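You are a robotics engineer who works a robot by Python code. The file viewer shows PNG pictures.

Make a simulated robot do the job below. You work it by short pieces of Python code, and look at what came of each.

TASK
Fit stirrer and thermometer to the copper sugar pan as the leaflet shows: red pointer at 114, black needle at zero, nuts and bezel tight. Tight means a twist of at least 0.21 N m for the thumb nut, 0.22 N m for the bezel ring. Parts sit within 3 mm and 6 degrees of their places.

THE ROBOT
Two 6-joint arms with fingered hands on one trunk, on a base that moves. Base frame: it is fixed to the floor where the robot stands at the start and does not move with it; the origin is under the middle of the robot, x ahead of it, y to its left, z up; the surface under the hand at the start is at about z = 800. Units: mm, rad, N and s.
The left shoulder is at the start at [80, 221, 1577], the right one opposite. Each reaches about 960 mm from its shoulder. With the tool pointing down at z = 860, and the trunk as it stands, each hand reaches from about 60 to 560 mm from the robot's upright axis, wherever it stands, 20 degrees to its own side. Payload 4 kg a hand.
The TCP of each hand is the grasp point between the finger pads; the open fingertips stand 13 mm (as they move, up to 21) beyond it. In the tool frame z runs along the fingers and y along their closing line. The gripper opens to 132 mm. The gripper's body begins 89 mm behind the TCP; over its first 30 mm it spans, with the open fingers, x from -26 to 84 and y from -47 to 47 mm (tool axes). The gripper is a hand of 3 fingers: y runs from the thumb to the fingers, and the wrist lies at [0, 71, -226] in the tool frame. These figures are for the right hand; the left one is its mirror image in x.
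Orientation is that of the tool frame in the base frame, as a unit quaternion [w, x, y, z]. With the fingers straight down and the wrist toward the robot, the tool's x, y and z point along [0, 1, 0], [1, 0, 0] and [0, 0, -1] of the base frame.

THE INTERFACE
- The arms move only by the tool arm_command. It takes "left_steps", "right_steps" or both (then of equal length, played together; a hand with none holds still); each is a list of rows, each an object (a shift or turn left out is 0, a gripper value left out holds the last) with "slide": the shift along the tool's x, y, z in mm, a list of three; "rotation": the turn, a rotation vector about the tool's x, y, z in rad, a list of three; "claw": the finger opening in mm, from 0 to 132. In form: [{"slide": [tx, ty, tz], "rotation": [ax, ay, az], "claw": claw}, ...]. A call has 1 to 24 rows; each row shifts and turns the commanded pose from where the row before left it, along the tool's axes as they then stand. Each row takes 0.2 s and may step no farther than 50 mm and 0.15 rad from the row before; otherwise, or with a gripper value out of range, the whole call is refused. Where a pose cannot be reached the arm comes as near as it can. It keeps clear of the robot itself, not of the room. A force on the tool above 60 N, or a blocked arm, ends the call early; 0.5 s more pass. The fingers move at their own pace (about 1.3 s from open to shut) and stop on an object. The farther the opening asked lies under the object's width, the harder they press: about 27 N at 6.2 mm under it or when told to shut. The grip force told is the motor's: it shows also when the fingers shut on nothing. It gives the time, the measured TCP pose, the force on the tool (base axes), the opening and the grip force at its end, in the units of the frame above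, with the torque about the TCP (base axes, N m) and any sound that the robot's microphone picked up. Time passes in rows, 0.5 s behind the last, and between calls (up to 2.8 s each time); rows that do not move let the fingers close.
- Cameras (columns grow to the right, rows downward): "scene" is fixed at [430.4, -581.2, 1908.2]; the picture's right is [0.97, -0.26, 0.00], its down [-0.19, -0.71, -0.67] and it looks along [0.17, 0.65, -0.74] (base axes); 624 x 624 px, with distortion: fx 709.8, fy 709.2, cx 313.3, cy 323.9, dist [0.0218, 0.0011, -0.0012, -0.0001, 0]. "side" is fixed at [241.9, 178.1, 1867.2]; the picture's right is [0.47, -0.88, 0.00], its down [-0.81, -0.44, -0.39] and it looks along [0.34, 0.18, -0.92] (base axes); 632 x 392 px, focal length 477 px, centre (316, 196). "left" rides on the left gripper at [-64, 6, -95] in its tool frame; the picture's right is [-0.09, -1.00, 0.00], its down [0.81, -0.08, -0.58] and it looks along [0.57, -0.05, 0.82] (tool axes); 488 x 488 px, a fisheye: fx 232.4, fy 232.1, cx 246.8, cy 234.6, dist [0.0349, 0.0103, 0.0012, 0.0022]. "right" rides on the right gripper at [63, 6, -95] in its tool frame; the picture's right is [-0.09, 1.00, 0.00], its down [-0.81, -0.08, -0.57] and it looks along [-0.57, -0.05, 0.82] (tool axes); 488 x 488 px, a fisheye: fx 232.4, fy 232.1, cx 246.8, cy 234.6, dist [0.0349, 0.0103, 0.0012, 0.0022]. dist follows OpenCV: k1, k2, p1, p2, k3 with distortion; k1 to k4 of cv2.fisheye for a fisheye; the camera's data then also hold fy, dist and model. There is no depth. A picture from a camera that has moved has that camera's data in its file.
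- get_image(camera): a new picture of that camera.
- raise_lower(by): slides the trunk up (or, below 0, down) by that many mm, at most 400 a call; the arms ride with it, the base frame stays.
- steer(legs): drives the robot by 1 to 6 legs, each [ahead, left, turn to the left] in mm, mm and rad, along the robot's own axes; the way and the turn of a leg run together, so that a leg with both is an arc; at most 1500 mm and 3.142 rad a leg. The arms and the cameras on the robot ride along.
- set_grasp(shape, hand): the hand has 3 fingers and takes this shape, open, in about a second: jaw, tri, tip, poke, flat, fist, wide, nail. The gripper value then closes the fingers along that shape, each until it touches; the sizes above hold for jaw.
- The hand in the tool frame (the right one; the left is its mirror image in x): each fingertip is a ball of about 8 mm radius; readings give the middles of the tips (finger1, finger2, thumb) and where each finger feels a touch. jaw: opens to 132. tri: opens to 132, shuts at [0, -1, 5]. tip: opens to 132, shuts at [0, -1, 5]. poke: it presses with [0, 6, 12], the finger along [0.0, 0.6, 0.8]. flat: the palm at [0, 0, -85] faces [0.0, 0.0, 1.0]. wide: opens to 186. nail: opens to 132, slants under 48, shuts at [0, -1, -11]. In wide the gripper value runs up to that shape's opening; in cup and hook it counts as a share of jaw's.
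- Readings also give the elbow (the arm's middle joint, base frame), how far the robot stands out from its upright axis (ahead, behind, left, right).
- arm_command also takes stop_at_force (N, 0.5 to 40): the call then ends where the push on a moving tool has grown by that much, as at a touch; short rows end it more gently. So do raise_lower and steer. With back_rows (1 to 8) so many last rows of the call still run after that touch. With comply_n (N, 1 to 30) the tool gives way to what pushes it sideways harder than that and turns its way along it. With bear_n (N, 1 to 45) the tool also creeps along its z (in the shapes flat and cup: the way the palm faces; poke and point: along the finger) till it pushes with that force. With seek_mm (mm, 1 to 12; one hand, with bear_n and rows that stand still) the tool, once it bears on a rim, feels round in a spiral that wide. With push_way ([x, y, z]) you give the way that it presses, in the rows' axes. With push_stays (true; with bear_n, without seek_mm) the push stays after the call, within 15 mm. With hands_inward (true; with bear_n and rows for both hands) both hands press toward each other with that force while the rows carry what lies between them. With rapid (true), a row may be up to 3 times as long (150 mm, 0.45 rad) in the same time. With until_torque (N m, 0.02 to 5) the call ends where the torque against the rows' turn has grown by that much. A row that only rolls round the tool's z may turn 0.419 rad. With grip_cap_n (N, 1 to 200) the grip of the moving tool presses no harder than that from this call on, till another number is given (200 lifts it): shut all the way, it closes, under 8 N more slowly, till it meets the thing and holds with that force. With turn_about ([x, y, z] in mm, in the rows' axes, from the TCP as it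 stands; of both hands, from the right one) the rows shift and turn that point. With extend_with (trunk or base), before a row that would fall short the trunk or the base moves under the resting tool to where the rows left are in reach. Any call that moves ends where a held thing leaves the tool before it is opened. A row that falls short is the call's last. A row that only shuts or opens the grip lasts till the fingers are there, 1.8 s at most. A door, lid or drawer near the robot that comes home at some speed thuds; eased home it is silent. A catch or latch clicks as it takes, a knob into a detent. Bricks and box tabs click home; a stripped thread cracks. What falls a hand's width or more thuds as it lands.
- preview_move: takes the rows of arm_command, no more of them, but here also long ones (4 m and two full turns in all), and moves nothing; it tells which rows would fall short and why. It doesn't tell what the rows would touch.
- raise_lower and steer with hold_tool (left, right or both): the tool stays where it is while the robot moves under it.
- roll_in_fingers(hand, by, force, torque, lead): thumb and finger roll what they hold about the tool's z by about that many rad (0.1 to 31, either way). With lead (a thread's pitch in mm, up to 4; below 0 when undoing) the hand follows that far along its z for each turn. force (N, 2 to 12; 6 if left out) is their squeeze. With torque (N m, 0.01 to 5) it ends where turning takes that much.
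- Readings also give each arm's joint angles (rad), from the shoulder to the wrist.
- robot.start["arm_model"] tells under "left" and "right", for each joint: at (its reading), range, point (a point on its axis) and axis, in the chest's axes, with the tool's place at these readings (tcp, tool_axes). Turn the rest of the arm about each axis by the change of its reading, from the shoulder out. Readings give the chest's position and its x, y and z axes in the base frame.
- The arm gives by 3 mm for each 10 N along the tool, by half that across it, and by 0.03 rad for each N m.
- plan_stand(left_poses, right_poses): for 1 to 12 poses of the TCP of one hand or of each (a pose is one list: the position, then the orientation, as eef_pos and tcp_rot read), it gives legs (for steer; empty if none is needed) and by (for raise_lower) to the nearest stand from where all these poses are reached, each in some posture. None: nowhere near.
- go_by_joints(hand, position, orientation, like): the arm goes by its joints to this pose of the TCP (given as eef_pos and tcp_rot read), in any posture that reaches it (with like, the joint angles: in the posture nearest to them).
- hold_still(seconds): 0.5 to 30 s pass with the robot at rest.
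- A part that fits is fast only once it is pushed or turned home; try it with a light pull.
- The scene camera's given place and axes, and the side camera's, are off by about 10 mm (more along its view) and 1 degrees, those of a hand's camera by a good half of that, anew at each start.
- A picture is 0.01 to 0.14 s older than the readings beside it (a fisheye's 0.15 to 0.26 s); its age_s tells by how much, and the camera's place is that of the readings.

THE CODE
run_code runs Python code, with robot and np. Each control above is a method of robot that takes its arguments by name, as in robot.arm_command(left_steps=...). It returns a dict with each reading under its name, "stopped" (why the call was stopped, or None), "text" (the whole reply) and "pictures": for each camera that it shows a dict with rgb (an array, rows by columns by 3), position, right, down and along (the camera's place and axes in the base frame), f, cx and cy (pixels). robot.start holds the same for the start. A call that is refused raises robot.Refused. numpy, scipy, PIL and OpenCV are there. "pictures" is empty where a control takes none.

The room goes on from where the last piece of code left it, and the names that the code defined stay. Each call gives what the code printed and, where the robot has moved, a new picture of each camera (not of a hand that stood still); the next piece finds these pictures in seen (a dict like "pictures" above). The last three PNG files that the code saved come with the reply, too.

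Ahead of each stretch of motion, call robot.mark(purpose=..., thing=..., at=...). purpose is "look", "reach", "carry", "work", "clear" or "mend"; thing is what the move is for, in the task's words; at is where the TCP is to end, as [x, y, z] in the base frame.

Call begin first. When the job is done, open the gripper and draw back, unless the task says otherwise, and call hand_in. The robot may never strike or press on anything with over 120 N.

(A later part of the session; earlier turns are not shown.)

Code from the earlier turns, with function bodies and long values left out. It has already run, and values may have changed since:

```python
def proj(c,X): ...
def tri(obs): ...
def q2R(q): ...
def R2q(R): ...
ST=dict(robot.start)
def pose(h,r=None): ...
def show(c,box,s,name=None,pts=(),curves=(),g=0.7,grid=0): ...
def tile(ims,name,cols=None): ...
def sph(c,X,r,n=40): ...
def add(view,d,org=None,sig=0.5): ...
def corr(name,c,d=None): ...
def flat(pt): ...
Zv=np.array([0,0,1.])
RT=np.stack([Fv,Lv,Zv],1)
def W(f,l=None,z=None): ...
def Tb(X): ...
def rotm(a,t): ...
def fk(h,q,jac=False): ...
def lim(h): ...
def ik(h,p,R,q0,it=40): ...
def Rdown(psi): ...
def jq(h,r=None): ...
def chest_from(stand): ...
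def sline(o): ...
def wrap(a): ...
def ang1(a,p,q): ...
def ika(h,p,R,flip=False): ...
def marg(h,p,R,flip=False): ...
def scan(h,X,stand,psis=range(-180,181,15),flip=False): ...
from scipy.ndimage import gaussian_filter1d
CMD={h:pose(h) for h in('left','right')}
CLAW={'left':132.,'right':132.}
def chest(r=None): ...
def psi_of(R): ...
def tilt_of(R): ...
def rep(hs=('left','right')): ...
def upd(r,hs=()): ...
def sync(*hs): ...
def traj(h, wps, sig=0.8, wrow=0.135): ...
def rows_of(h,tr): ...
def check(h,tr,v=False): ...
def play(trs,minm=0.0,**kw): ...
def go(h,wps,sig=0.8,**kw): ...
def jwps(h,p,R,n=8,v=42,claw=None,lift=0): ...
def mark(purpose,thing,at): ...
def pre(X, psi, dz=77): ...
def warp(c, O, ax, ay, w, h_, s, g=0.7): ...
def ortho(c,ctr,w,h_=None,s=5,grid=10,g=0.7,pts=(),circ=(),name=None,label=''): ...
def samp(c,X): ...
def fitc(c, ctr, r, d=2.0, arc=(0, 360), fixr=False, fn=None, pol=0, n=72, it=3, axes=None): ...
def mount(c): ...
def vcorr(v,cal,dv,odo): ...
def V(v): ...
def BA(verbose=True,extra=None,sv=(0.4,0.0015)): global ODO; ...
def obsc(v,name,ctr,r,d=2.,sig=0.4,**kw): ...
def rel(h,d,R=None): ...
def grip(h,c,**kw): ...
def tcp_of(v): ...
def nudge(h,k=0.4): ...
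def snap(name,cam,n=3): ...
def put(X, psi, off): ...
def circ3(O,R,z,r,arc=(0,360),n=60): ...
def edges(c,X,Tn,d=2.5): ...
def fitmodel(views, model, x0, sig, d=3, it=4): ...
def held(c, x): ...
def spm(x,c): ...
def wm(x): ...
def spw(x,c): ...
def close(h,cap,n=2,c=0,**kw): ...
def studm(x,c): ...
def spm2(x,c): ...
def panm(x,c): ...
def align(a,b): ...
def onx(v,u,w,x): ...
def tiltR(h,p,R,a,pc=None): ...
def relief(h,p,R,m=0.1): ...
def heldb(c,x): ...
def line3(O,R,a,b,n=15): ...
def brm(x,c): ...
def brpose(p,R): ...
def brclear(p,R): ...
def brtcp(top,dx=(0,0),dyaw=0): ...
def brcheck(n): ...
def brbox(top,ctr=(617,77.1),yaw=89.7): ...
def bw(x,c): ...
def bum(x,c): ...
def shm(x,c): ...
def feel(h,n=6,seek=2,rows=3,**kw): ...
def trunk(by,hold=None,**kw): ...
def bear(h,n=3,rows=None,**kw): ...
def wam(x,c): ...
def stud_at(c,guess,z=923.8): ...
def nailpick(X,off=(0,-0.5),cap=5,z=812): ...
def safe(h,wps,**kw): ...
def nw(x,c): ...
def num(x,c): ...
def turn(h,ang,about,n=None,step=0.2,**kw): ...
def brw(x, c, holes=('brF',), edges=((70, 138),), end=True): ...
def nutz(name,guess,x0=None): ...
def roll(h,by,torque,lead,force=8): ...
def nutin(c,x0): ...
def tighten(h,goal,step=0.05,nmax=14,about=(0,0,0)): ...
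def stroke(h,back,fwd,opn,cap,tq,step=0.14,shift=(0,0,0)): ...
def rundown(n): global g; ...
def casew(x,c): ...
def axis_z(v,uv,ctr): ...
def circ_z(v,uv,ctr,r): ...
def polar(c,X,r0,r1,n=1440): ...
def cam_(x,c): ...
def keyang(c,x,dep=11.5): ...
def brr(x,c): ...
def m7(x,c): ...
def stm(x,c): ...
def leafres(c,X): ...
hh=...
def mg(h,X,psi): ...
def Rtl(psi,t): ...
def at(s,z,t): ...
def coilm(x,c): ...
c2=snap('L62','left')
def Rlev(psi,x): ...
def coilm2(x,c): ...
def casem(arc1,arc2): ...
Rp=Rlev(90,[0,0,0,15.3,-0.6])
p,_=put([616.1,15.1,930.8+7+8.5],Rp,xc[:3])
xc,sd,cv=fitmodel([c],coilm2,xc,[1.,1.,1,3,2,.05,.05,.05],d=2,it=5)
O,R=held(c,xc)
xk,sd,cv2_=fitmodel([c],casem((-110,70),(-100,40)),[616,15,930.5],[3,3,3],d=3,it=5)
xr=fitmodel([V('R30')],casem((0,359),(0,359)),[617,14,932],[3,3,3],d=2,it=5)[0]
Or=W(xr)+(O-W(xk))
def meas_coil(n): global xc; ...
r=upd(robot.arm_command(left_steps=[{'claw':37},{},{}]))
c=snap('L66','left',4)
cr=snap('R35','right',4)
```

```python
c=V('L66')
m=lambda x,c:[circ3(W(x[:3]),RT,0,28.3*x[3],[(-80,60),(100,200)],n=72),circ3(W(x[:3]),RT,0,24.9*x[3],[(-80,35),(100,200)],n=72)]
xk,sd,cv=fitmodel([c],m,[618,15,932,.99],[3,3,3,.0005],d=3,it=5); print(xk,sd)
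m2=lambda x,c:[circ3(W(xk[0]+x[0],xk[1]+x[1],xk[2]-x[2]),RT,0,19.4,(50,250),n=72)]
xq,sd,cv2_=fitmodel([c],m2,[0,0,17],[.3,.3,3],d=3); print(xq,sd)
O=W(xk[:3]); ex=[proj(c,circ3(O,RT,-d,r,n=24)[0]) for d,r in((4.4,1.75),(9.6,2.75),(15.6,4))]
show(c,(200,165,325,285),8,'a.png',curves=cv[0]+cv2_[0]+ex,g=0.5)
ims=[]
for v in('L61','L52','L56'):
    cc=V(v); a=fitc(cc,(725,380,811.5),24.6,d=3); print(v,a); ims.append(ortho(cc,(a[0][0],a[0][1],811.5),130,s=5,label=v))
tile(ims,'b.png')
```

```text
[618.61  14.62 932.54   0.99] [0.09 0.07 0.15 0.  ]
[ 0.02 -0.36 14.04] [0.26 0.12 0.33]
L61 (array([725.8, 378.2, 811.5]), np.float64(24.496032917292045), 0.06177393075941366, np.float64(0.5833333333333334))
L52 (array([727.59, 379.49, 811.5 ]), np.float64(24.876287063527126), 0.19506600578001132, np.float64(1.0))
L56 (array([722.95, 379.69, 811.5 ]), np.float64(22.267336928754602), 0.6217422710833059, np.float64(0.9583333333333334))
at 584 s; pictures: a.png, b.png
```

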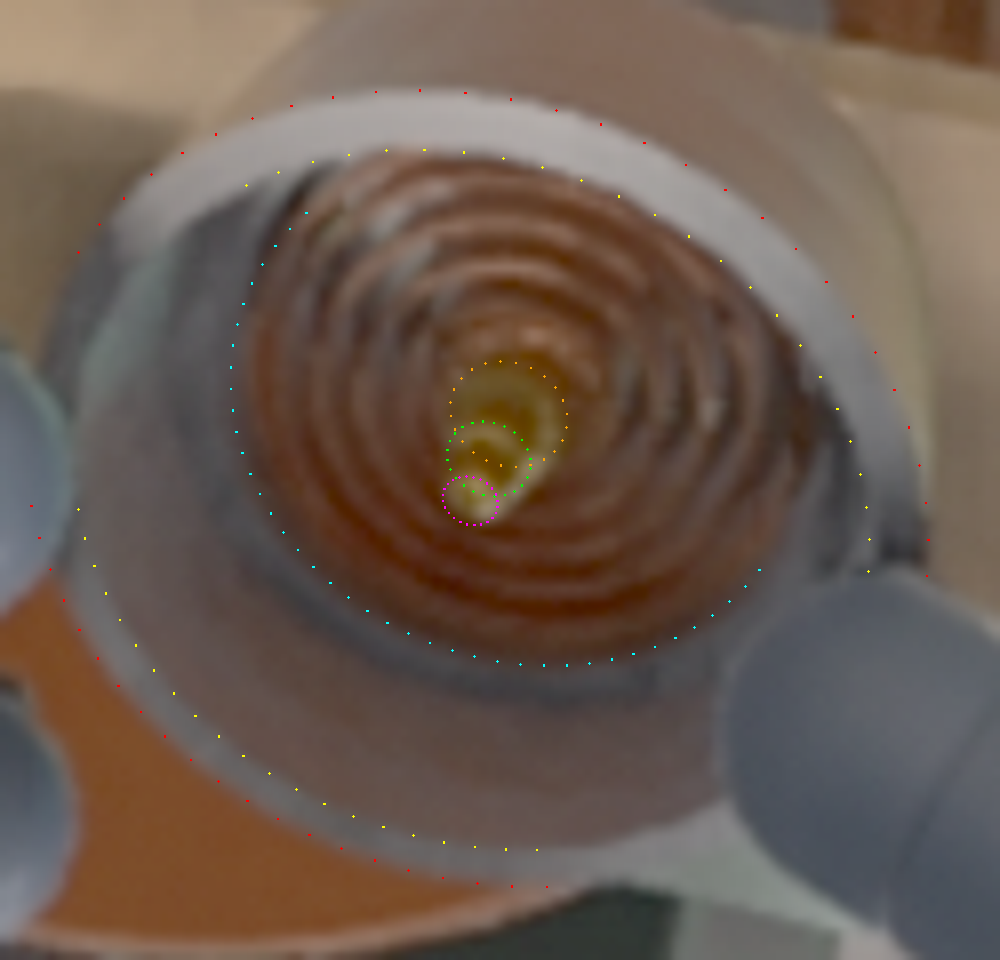

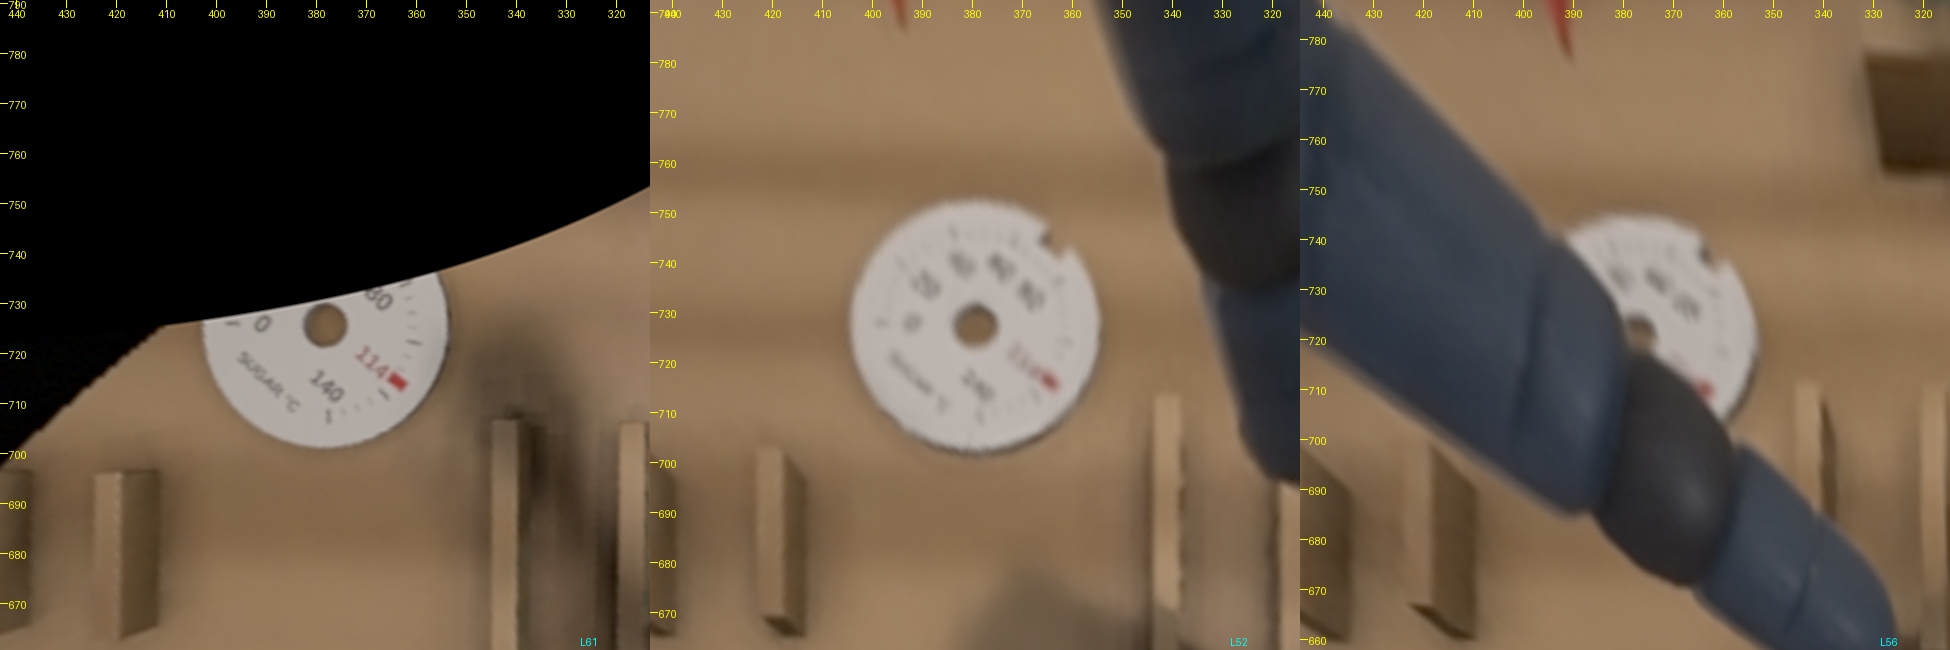

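```python
mark('clear','coil',W(630,30,985))
go('left',[(*rel('left',(0,0,12)),8),(W(632,30,985),Rtl(85,-6),18,46)],sig=0.6)
c=snap('L67','left')
mark('reach','dial',W(725.5,379,809))
Rg=Rtl(28,1.5); p,_=put([725.5,379,830],Rg,(0,-1.5,0))
wps=[(W(690,130,985),Rdown(78),35,47),(W(715,280,950),Rdown(60),40),(W(725,365,870),relief('left',W(725,365,870),Rdown(36),0.12),30),(p+Zv*10,Rg,16),(p,Rg,8)]
r=safe('left',wps,sig=1.0); print(ST['left_fingertips'])
c2=snap('L68','left'); a=fitc(c2,(725.5,379,811),24.5,d=3); hh=fitc(c2,a[0],4.3,d=1.2); print(a,hh)
ortho(c2,(725,379,811),110,s=8,name='b.png',circ=[(a[0][0],a[0][1],a[1])]); show(c,(170,90,330,250),6,'a.png',g=0.5)
```

```text
left T [631.2  29.2 984.6] psi 85.1 tilt 5.6 d_cmd [-0.8 -0.8 -0.4] 0.5 deg F [ 0.3 -0.6 -0.9] Tq [-0.01  0.02  0.  ] gap 45.8 grip 0.0
Traceback (most recent call last):
  File "code137", line 8, in <module>
    r=safe('left',wps,sig=1.0); print(ST['left_fingertips'])
  File "code68", line 7, in safe
    if 'every row' not in t: raise Exception(t)
                             ^^^^^^^^^^^^^^^^^^
Exception: left hand would fall short: row 9 (row 9: joint 5 at its end (1 is at the shoulder); short by 32.0 mm and 0.087 rad; another posture of the arm reaches the last pose; with extend_with the robot looks for a place from which the rows are in reach)
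left fingertips at the last pose, as now bent (base frame): [[560.0, 640.0, 840.0], [541.0, 655.0, 840.0], [510.0, 599.0, 842.0]]
at 585 s; pictures: scene, left, side
```

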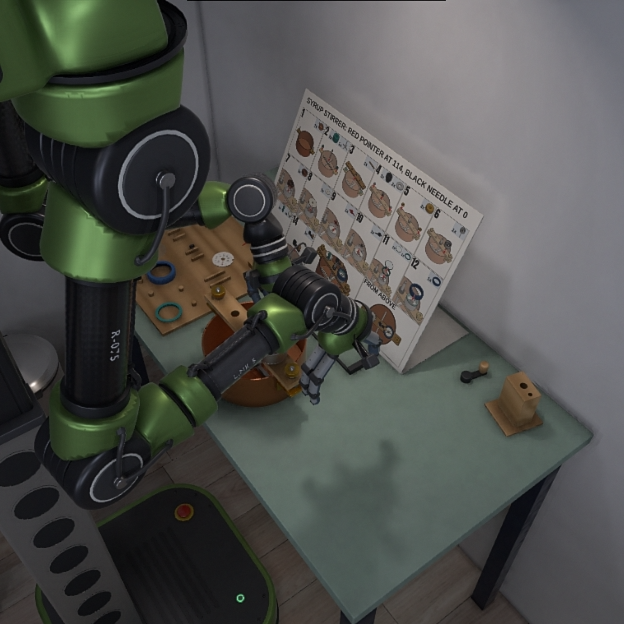

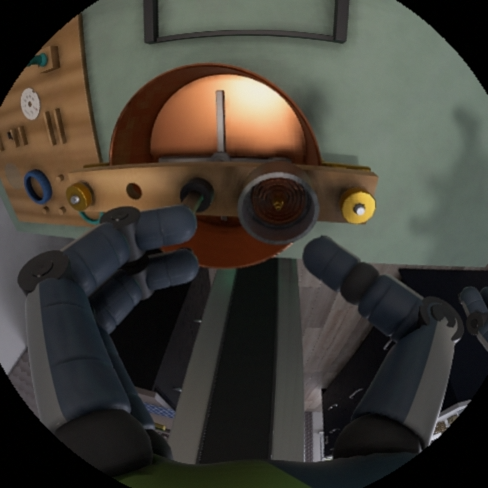

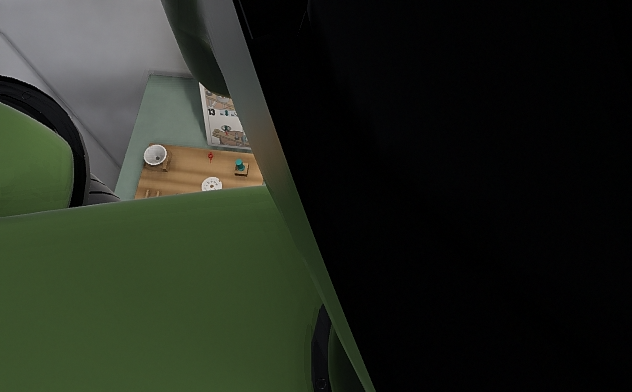

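```python
c=V('L67')
m=lambda x,c:[circ3(W(x[:3]),RT,0,28.3*x[3],n=72),circ3(W(x[:3]),RT,0,24.9*x[3],n=72)]
xk,sd,cv=fitmodel([c],m,[617,15,932,.99],[3,3,3,.0005],d=3,it=5); print(xk,sd)
O=W(xk[:3]); im=[]
for d in(14,17):
    im.append(show(c,(230,155,330,255),9,curves=cv[0]+[proj(c,circ3(O,RT,-d,r,n=36)[0]) for r in(19.4,5.7)],g=0.5))
tile(im,'a.png')
wps=[(W(690,110,975),Rdown(85),35,47),(W(715,250,915),Rdown(75),40),(W(725,350,865),Rdown(52),30),(p+Zv*10,Rdown(32),16),(p,Rg,8)]
tr=traj('left',wps,1.0); print(len(tr),check('left',tr))
```

```text
[618.89  14.95 935.73   0.99] [0.11 0.05 0.21 0.  ]
17 0.04303034560212282
at 585 s; pictures: a.png
```

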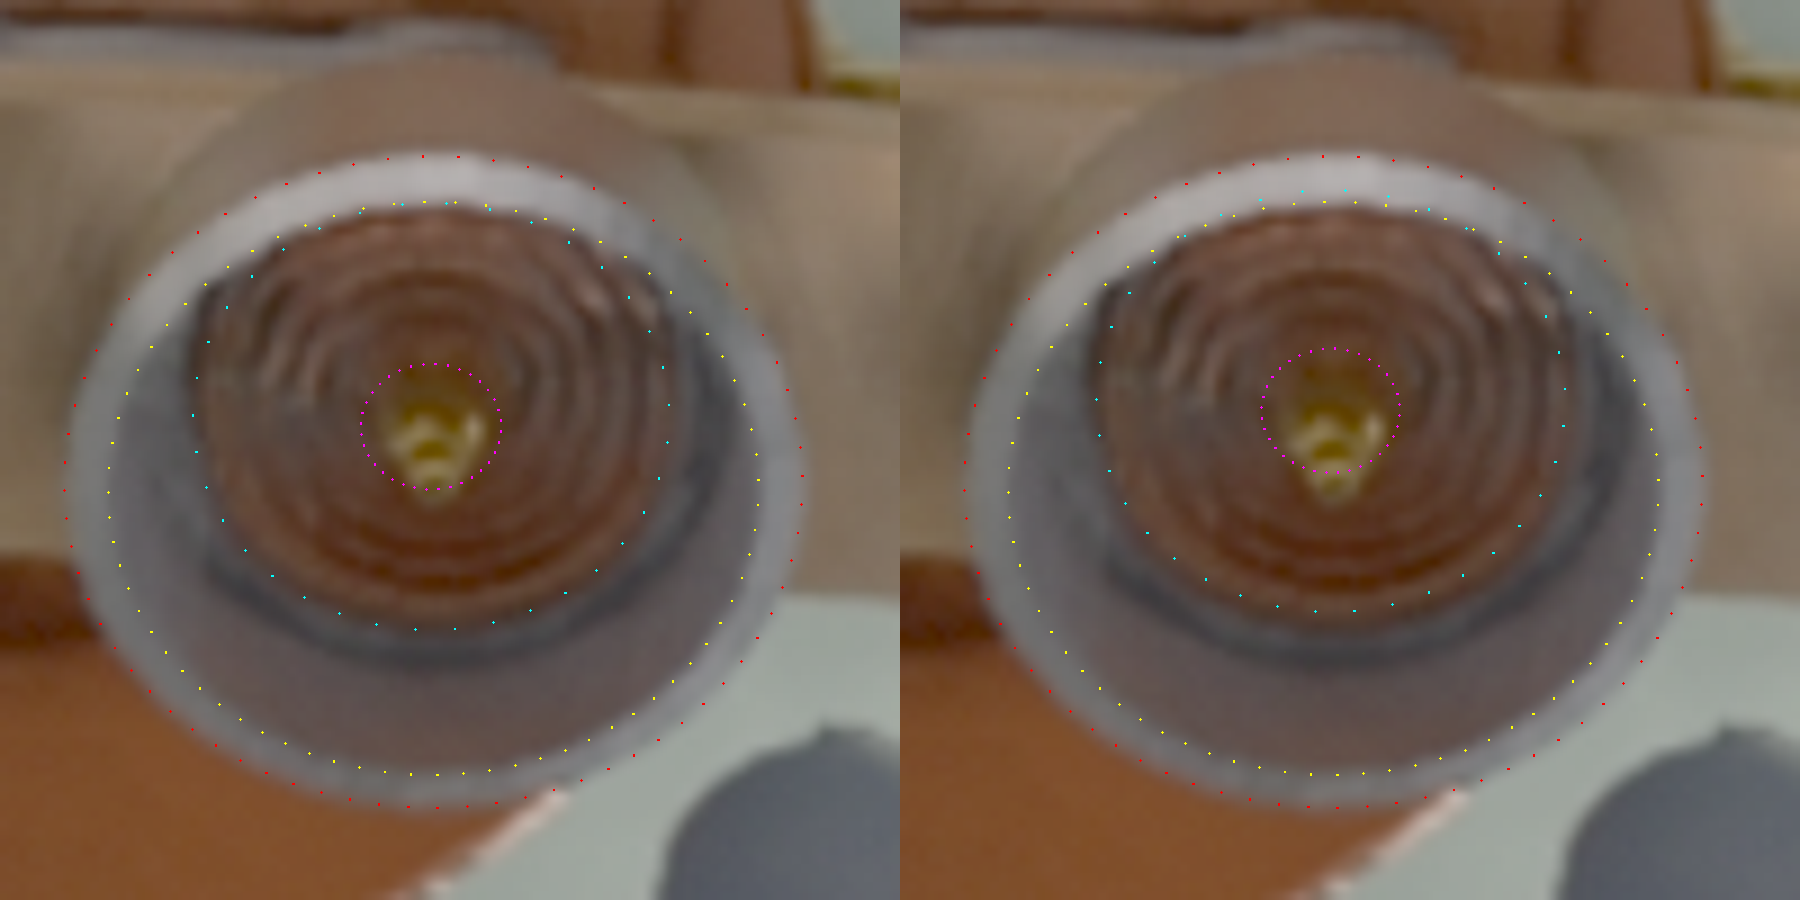

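```python
wps=[(W(690,110,975),Rdown(88),35,47),(W(715,250,912),Rdown(80),40),(W(725,352,862),Rdown(56),30),(p+Zv*10,Rdown(33),16),(p,Rg,8)]
print(check('left',traj('left',wps,1.0)))
r=safe('left',wps,sig=1.0); print(ST['left_fingertips'])
c2=snap('L68','left'); a=fitc(c2,(725.5,379,811),24.5,d=3); hh=fitc(c2,a[0],4.3,d=1.2); print(a,hh)
ortho(c2,(725,379,811),110,s=8,name='b.png',circ=[(a[0][0],a[0][1],a[1])])
```

```text
0.061857015528079984
left T [724.7 379.8 829.1] psi 28.1 tilt 1.9 d_cmd [-2.1  0.1 -0.9] 0.4 deg F [ 0.  -0.4 -0.5] Tq [0.   0.01 0.  ] gap 46.3 grip 0.0
[[-12.9, 30.8, -11.2], [11.5, 30.4, -10.4], [0.2, -31.8, -11.5]]
(array([725.74, 379.69, 811.  ]), np.float64(25.097204663654832), 0.0899932449542236, np.float64(1.0)) (array([725.77, 379.67, 811.  ]), np.float64(4.429281170320296), 0.1225225151732279, np.float64(1.0))
at 589 s; pictures: scene, left, side, b.png
```

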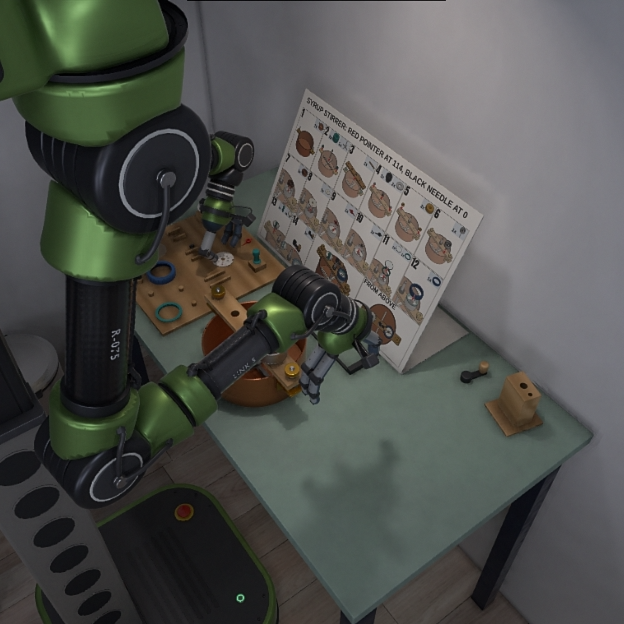

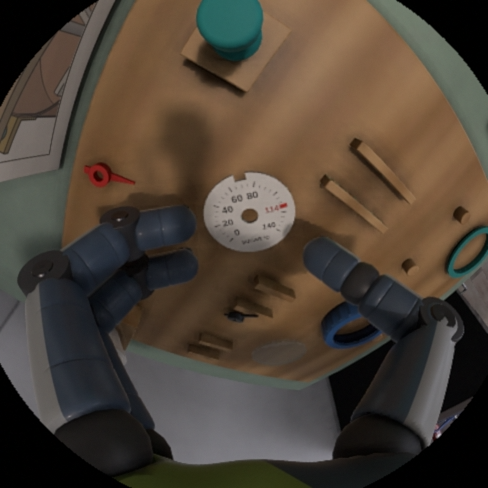

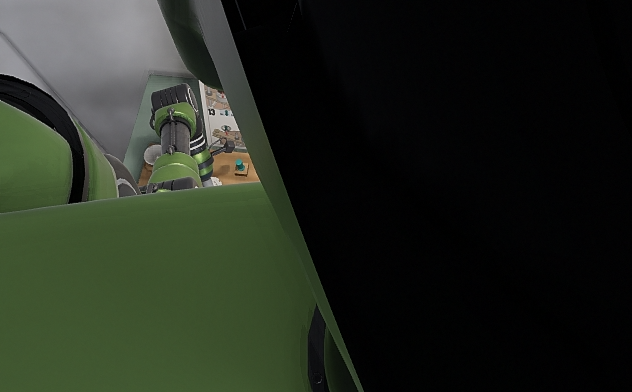

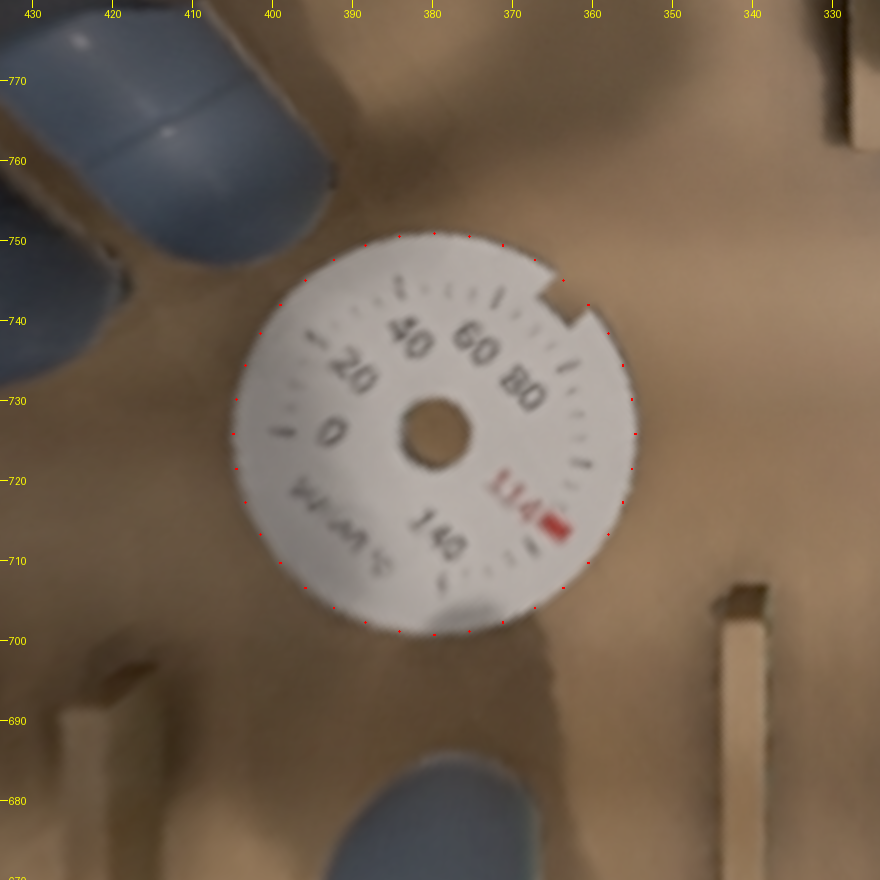

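```python
p,_=put([726,379.3,812.5],Rg,(0,-1.4,0))
go('left',[(p,Rg,6)],sig=0.45)
bear('left',3,[{},{},{},{},{'claw':0},{},{},{}],grip_cap_n=5); CLAW['left']=0
c=snap('L69','left'); show(c,(150,160,350,320),5,'a.png',g=0.7)
```

```text
left T [726.7 379.6 811.3] psi 28.2 tilt 1.9 d_cmd [-0.5 -0.3 -1.2] 0.4 deg F [-0.8  0.3  1.1] Tq [-0.03 -0.01  0.04] gap 46.3 grip 0.0
left T [726.5 379.7 808.2] psi 28.2 tilt 1.9 d_cmd [-0.7 -0.3  0. ] 0.5 deg F [ 0.2 -0.7  2.3] Tq [-0.04  0.01  0.01] gap 34.3 grip 5.1
[[-12.3, 24.3, -10.7], [11.5, 26.3, -11.1], [0.1, -26.4, -11.2]] [[-7.0, 20.8, -3.4], [7.1, 20.6, -3.6], [1.9, -25.9, -1.3]] [0.04, -0.14, 1.6]
at 592 s; pictures: scene, left, side, a.png
```

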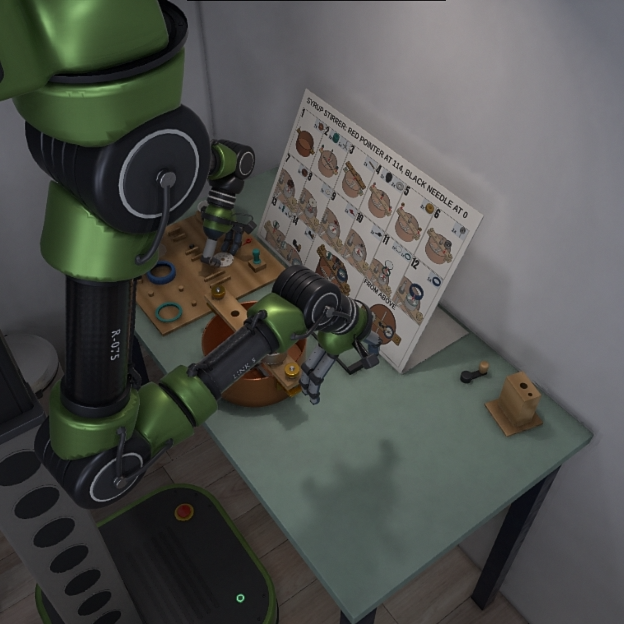

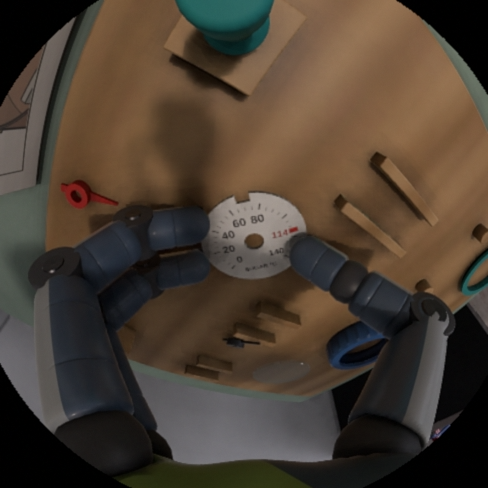

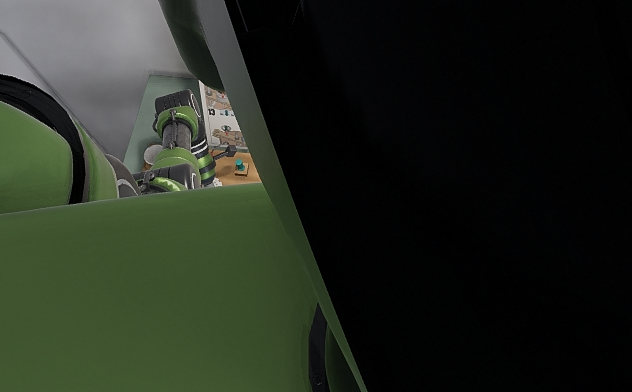

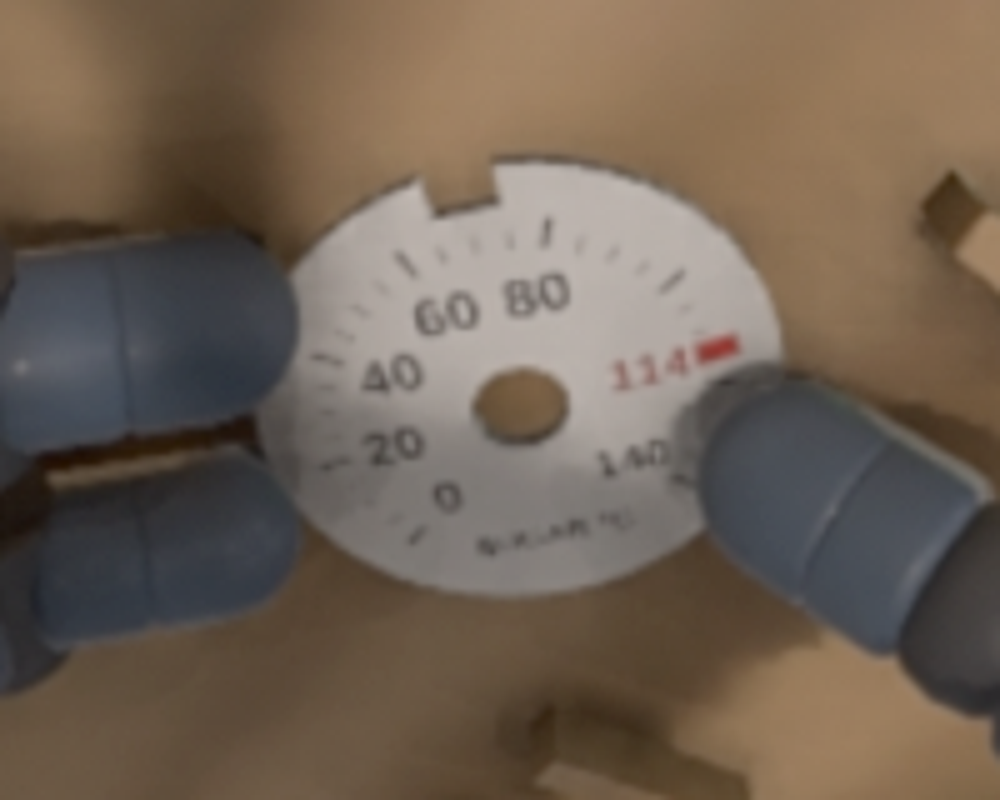

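```python
mark('carry','dial',W(617,14,932))
r=go('left',[(*rel('left',(0,0,28)),7)],sig=0.5); print(ST['left_fingertips'],r.get('left_touch'))
def dialm(x,c):
    O,R=held(c,x); Rn=R@rotm(Zv,np.radians(x[5])); r=x[6]
    out=[circ3(O,R,0,r,[(-60,50)],n=90),circ3(O,Rn,0,r,[(-35,-10),(10,80)],n=90),circ3(O,R,0,4.35,n=24),line3(O,Rn,(r-3.0,3.15,0),(r-.9,3.15,0),5),line3(O,Rn,(r-3.0,-3.15,0),(r-.9,-3.15,0),5)]
    out+=[line3(O,Rn,(r-3.7,-2.3,0),(r-3.7,2.3,0),5)]
    return out
c=snap('L70','left'); xd,sd,cv=fitmodel([c],dialm,[0,-2.5,-3,-1.5,0,162,24.85],[1.5,1.5,2,3,3,3,.02],d=3,it=5); print(xd,sd)
c0=V('L69'); xd0,sd,cv0=fitmodel([c0],dialm,[0,-2.5,-3,-1.5,0,162,24.85],[1.5,1.5,2,3,3,3,.02],d=3,it=5); print(xd0,sd)
show(c,(185,175,325,295),7,'a.png',curves=cv[0])
```

```text
left T [726.2 380.  835.9] psi 28.2 tilt 1.8 d_cmd [-1.   0.1 -0.3] 0.4 deg F [ 0.7  0.4 -0.1] Tq [ 0.02 -0.01  0.02] gap 33.8 grip 5.1
[[-12.3, 24.3, -10.7], [11.5, 26.3, -11.1], [0.1, -26.4, -11.2]] [[-7.2, 21.0, -3.4], [7.2, 20.4, -3.0], [2.5, -25.4, -2.8]]
[  0.63  -2.35  -3.34  -1.94   1.52 162.22  24.85] [0.24 0.08 0.4  0.41 0.53 0.35 0.02]
[  0.77  -2.41  -3.62  -2.07   0.23 161.37  24.85] [0.22 0.07 0.35 0.34 0.43 0.31 0.02]
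at 594 s; pictures: scene, left, side, a.png
```

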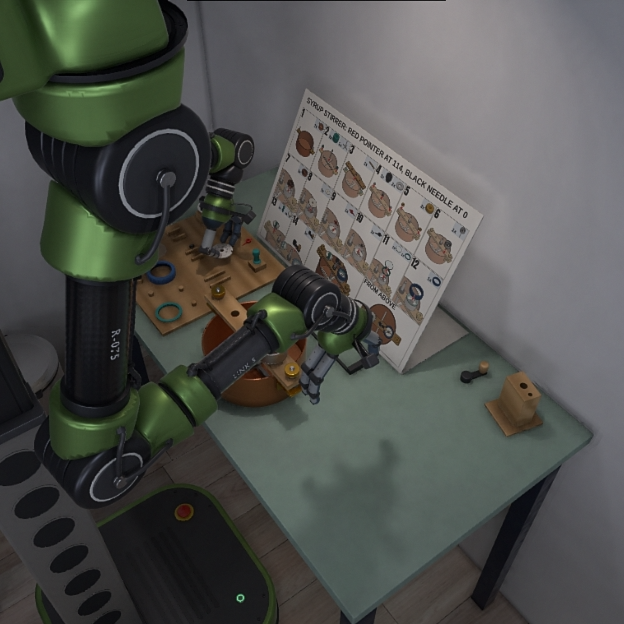

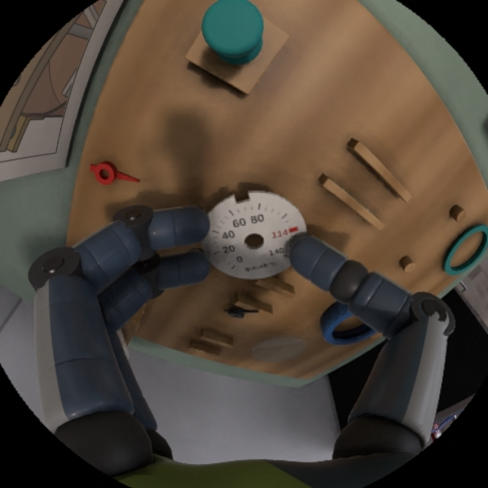

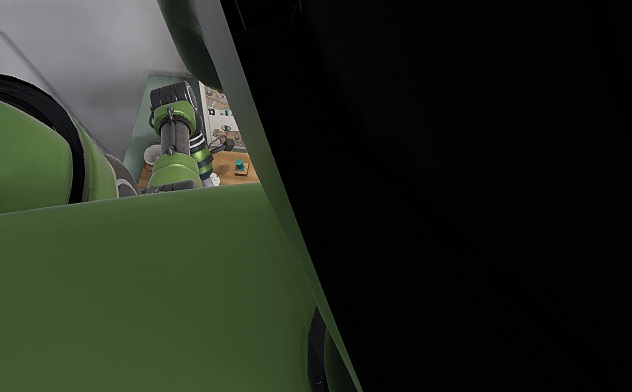

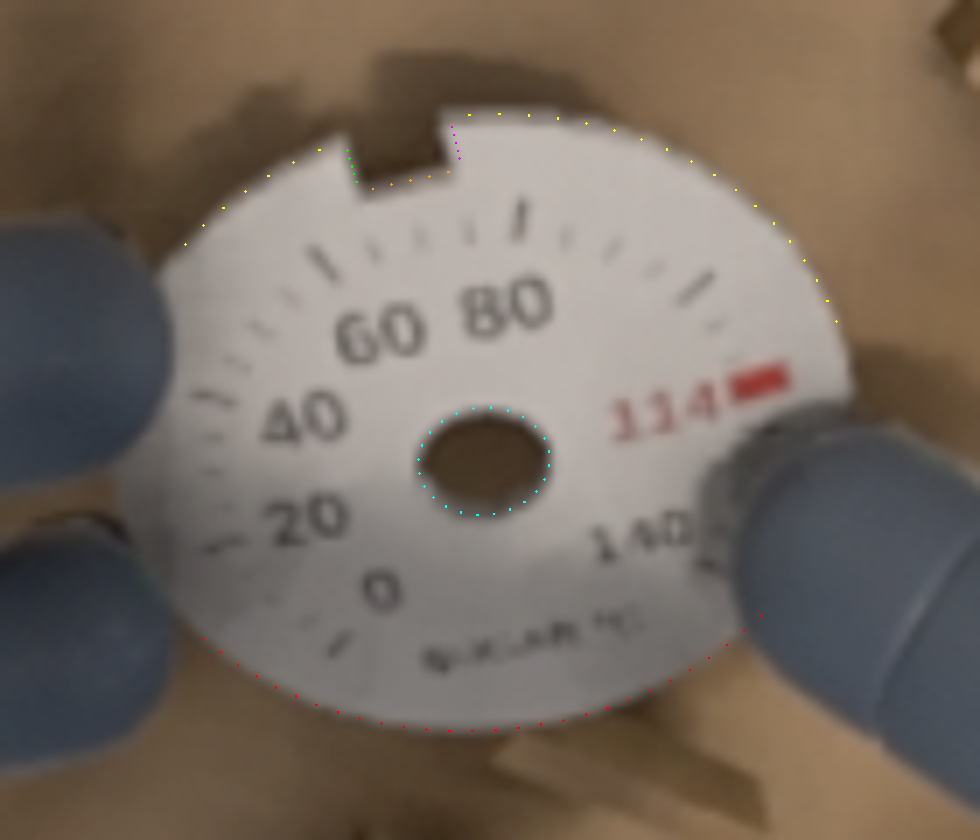

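```python
xd=(xd+xd0)/2; xd[4]=0.6
Rp=Rlev(72.5,xd); p,_=put([617.5,14.5,952],Rp,xd[:3])
wps=[(W(724,360,862),Rdown(52),14),(W(712,250,915),Rdown(78),32),(W(680,120,985),Rdown(80),32),(W(630,35,985),Rp,28),(p+Zv*14,Rp,16),(p,Rp,7)]
print(check('left',traj('left',wps,1.0)))
r=safe('left',wps,sig=1.0); print(ST['left_fingertips'],r.get('left_touch'))
c=snap('L71','left',4); cr=snap('R36','right',4)
xd,sd,cv=fitmodel([c],dialm,xd,[1.5,1.5,2,3,3,3,.02],d=3,it=5); print(xd,sd)
show(c,(130,120,370,320),5,'a.png',curves=cv[0],g=0.6); show(cr,(255,285,345,385),10,'b.png')
```

```text
0.040838890458845034
left T [618.3  14.4 948.9] psi 72.7 tilt 2.2 d_cmd [-0.6 -2.   0.5] 0.2 deg F [-0.2 -0.8 -1. ] Tq [ 0.01 -0.02 -0.01] gap 33.8 grip 5.0
[[-12.3, 24.3, -10.7], [11.5, 26.3, -11.1], [0.1, -26.4, -11.2]] [[-7.7, 21.5, -2.8], [6.8, 21.1, -2.6], [3.6, -24.9, -2.2]]
[  0.02  -2.17  -3.62  -1.95   2.34 162.14  24.85] [0.27 0.08 0.44 0.42 0.56 0.36 0.02]
at 599 s; pictures: scene, left, side, a.png, b.png
```

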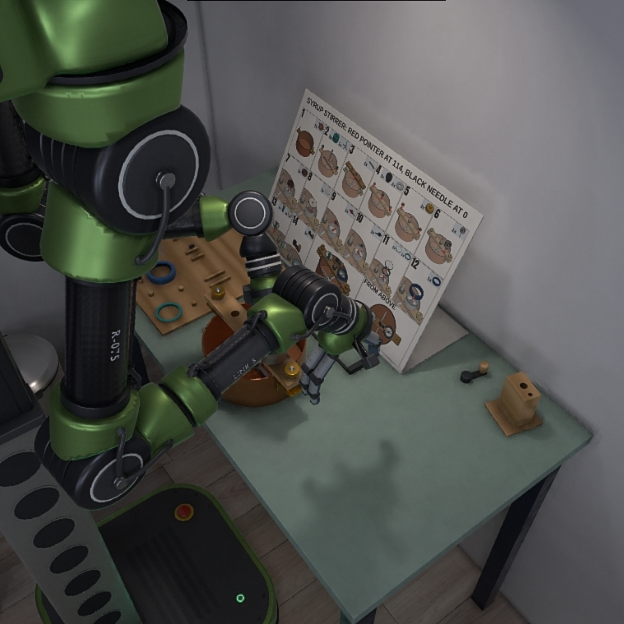

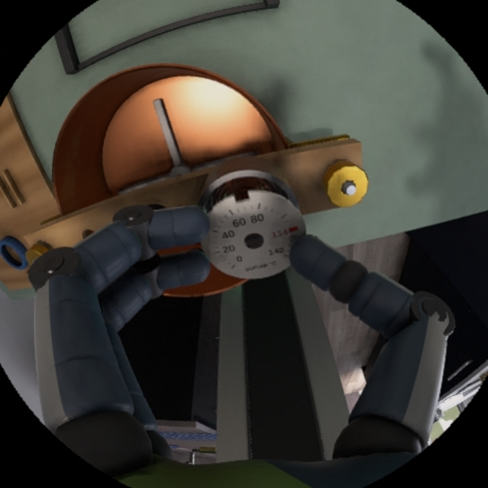

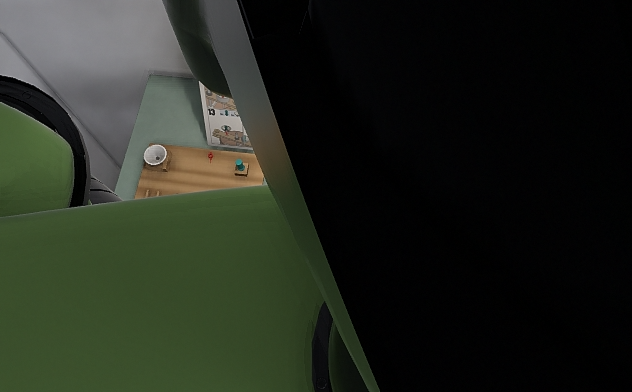

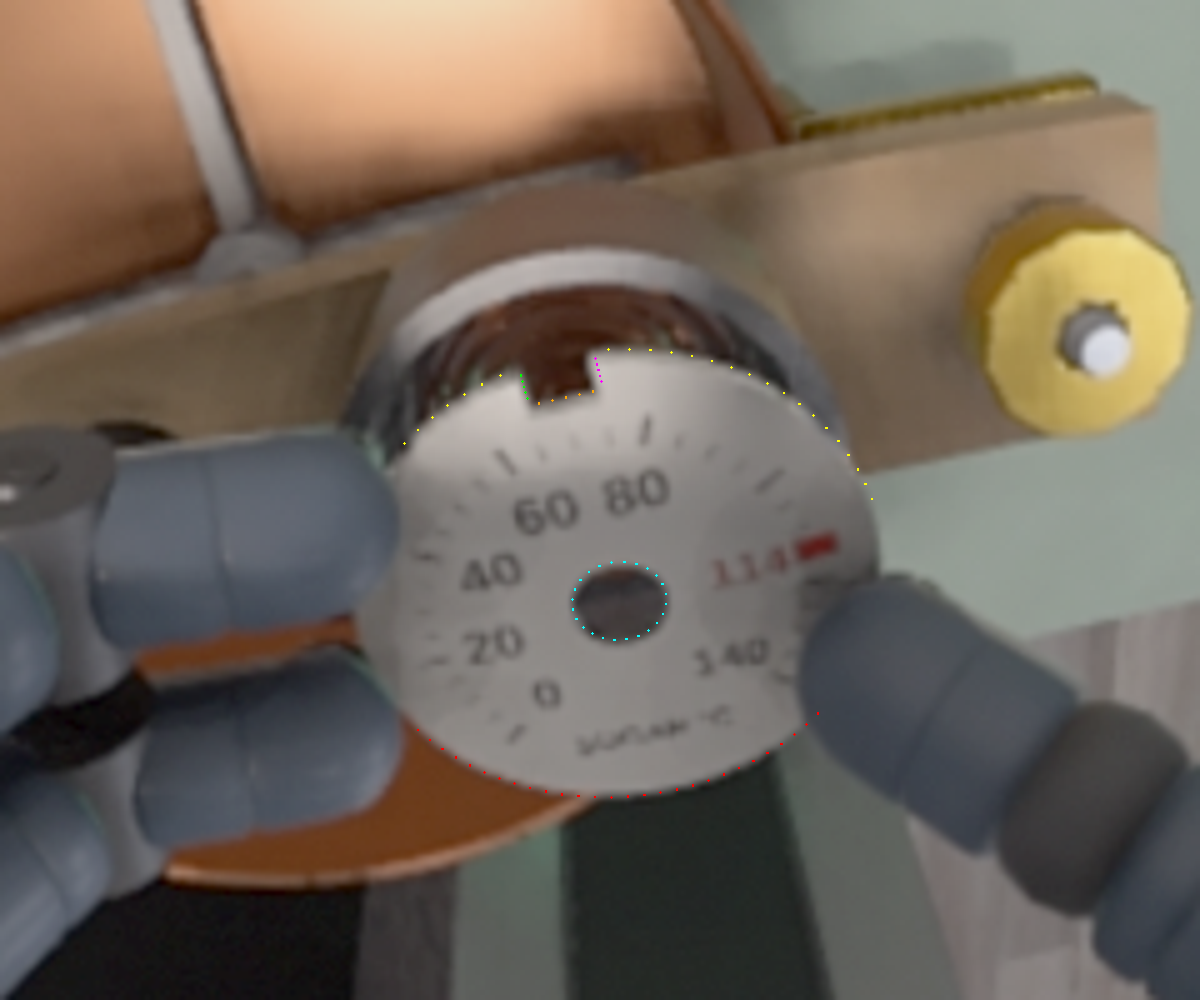

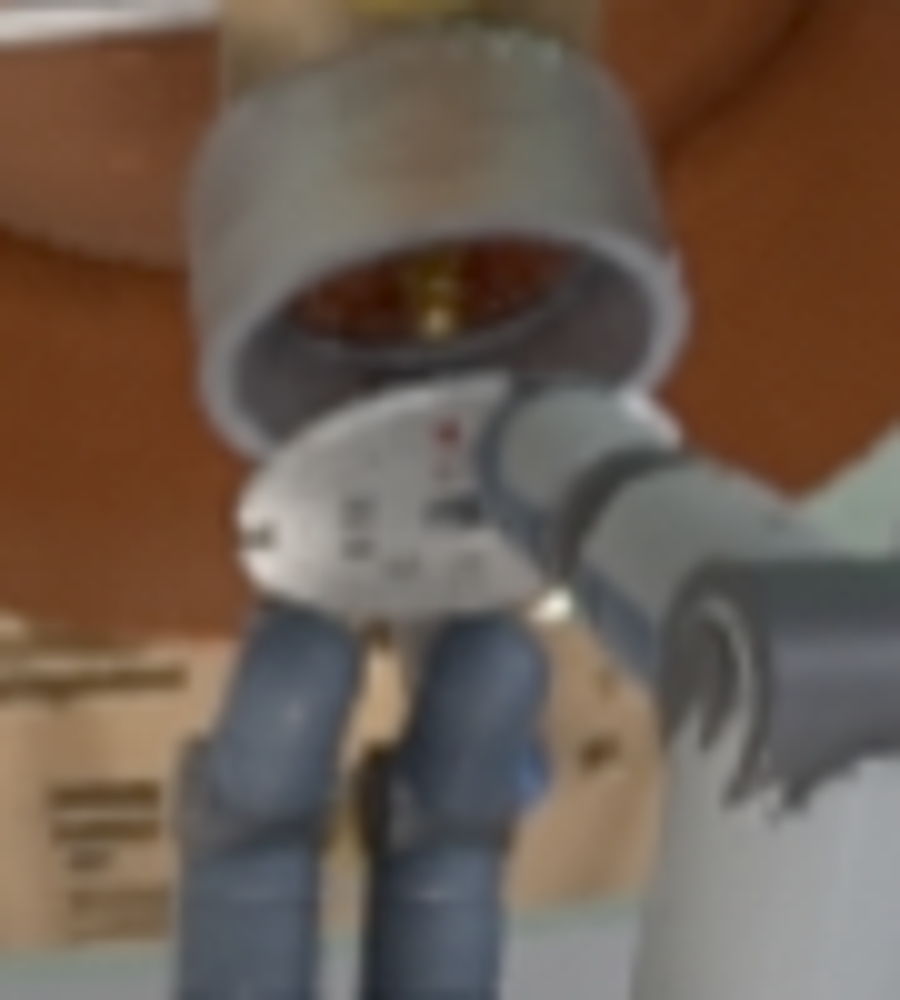

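```python
def ticks(c,O,R,a0,r0=18.0,r1=20.0):
    # O,R: dial frame with z down; angle a clockwise from R[:,0]; returns notch angle and per-tick residuals
    a=np.arange(0,360,0.1); rs=np.linspace(r0,r1,7); X=O+(np.cos(np.radians(a))[None,:,None]*R[:,0]+np.sin(np.radians(a))[None,:,None]*R[:,1])*rs[:,None,None]
    g=samp(c,X)[...,1].mean(0); g=gaussian_filter1d(g,8,mode='wrap')/gaussian_filter1d(g,50,mode='wrap'); out=[]
    for v in(0,20,40,60,80,100,114,120,140):
        e=a0+(v-70)*1.9048; k=(np.arange(-35,36)+int(round(e*10)))%3600; j=g[k].argmin(); out.append((v,round(a0+(j-35)/10+(round(e*10)/10-e),1),round(float(g[k][j]),2)))
    return out
c=V('L71'); O,R=held(c,xd); print(ticks(c,O,R,161.8))
c8=V('L68'); print(ticks(c8,W(725.76,379.68,811),RT@np.diag([1,-1,-1.]),44))
def rig(arc1,arc2,ed):
    def m(x,c):
        B=RT@rotm(Zv,np.radians(90+x[3])); O=W(x[:3])
        out=[circ3(O,RT,0,28.1,arc1,n=72),circ3(O,RT,0,24.8,arc2,n=72),circ3(O+B@np.array([x[4],x[5],0]),B,x[6],3.0,n=20)]
        return out+[line3(O+B[:,1]*x[7],B,(a,s,-27),(b,s,-27),10) for a,b,s in ed]
    return m
ED=[(-70,-25,-22),(30,100,-22),(-55,-35,22)]
x67,sd,cv=fitmodel([V('L67')],rig((0,359),(0,359),ED+[(35,55,22),(90,150,22)]),[618.5,15,934,1,-61,0,-8.5,0],[2,2,2,1,1,1,1,.7],d=3,it=5); print(x67,sd)
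x66,sd,cv=fitmodel([V('L66')],rig([(-80,60),(100,200)],[(-80,35),(100,200)],ED),[618.5,15,932,1,*x67[4:]],[2,2,2,1,1,1,1,.7],d=3,it=5); print(x66,sd)
g0=(x66[4:]+x67[4:])/2
x71,sd,cv=fitmodel([c],rig((-85,55),(-70,35),ED),[618,16,932,1,*g0],[2,2,2,1,.15,.15,.2,.15],d=3,it=5); print(x71,sd); print('dial',Tb(O),'notch',psi_of(CMD['left'][1])+90-xd[5])
show(c,(130,120,380,320),5,'a.png',curves=cv[0],g=0.6)
cr=V('R36'); Or=W(xr)+(O-W(x71[:3]))
mr=lambda x,c:[circ3(Or+W(x),RT,0,24.6,[(-80,-10),(10,45),(75,100),(-165,-150)],n=72)]
dx,sd,cvr=fitmodel([cr],mr,[0,0,0],[2,.3,2],d=2); print('right says',dx,sd)
show(cr,(265,295,335,355),14,'b.png',curves=[proj(cr,circ3(W(xr),RT,0,28.3,n=48)[0]),proj(cr,circ3(Or,R,0,24.6,n=48)[0])]+cvr[0],g=0.7)
```

```text
[(0, np.float64(161.2), 0.81), (20, np.float64(160.0), 0.87), (40, np.float64(159.1), 0.84), (60, np.float64(160.0), 0.87), (80, np.float64(162.5), 0.89), (100, np.float64(163.9), 0.89), (114, np.float64(163.9), 0.28), (120, np.float64(164.6), 0.82), (140, np.float64(162.2), 0.86)]
[(0, np.float64(43.9), 0.78), (20, np.float64(43.6), 0.82), (40, np.float64(43.6), 0.85), (60, np.float64(44.0), 0.84), (80, np.float64(44.3), 0.83), (100, np.float64(44.3), 0.83), (114, np.float64(44.0), 0.43), (120, np.float64(44.4), 0.86), (140, np.float64(43.8), 0.85)]
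[618.58  14.92 935.13   0.14 -61.68  -0.58  -8.2   -0.5 ] [0.11 0.05 0.19 0.09 0.4  0.44 0.82 0.1 ]
[618.33  14.71 932.11   0.79 -61.41  -0.68  -8.    -0.47] [0.08 0.07 0.14 0.08 0.36 0.48 0.76 0.09]
[617.07  16.47 931.4    0.77 -61.59  -0.61  -8.02  -0.54] [0.12 0.07 0.32 0.1  0.13 0.12 0.18 0.09]
dial [618.21  14.5  952.14] notch 0.3469706646487225
right says [ 0.56 -0.1  -0.15] [0.2  0.3  0.26]
at 599 s; pictures: a.png, b.png
```

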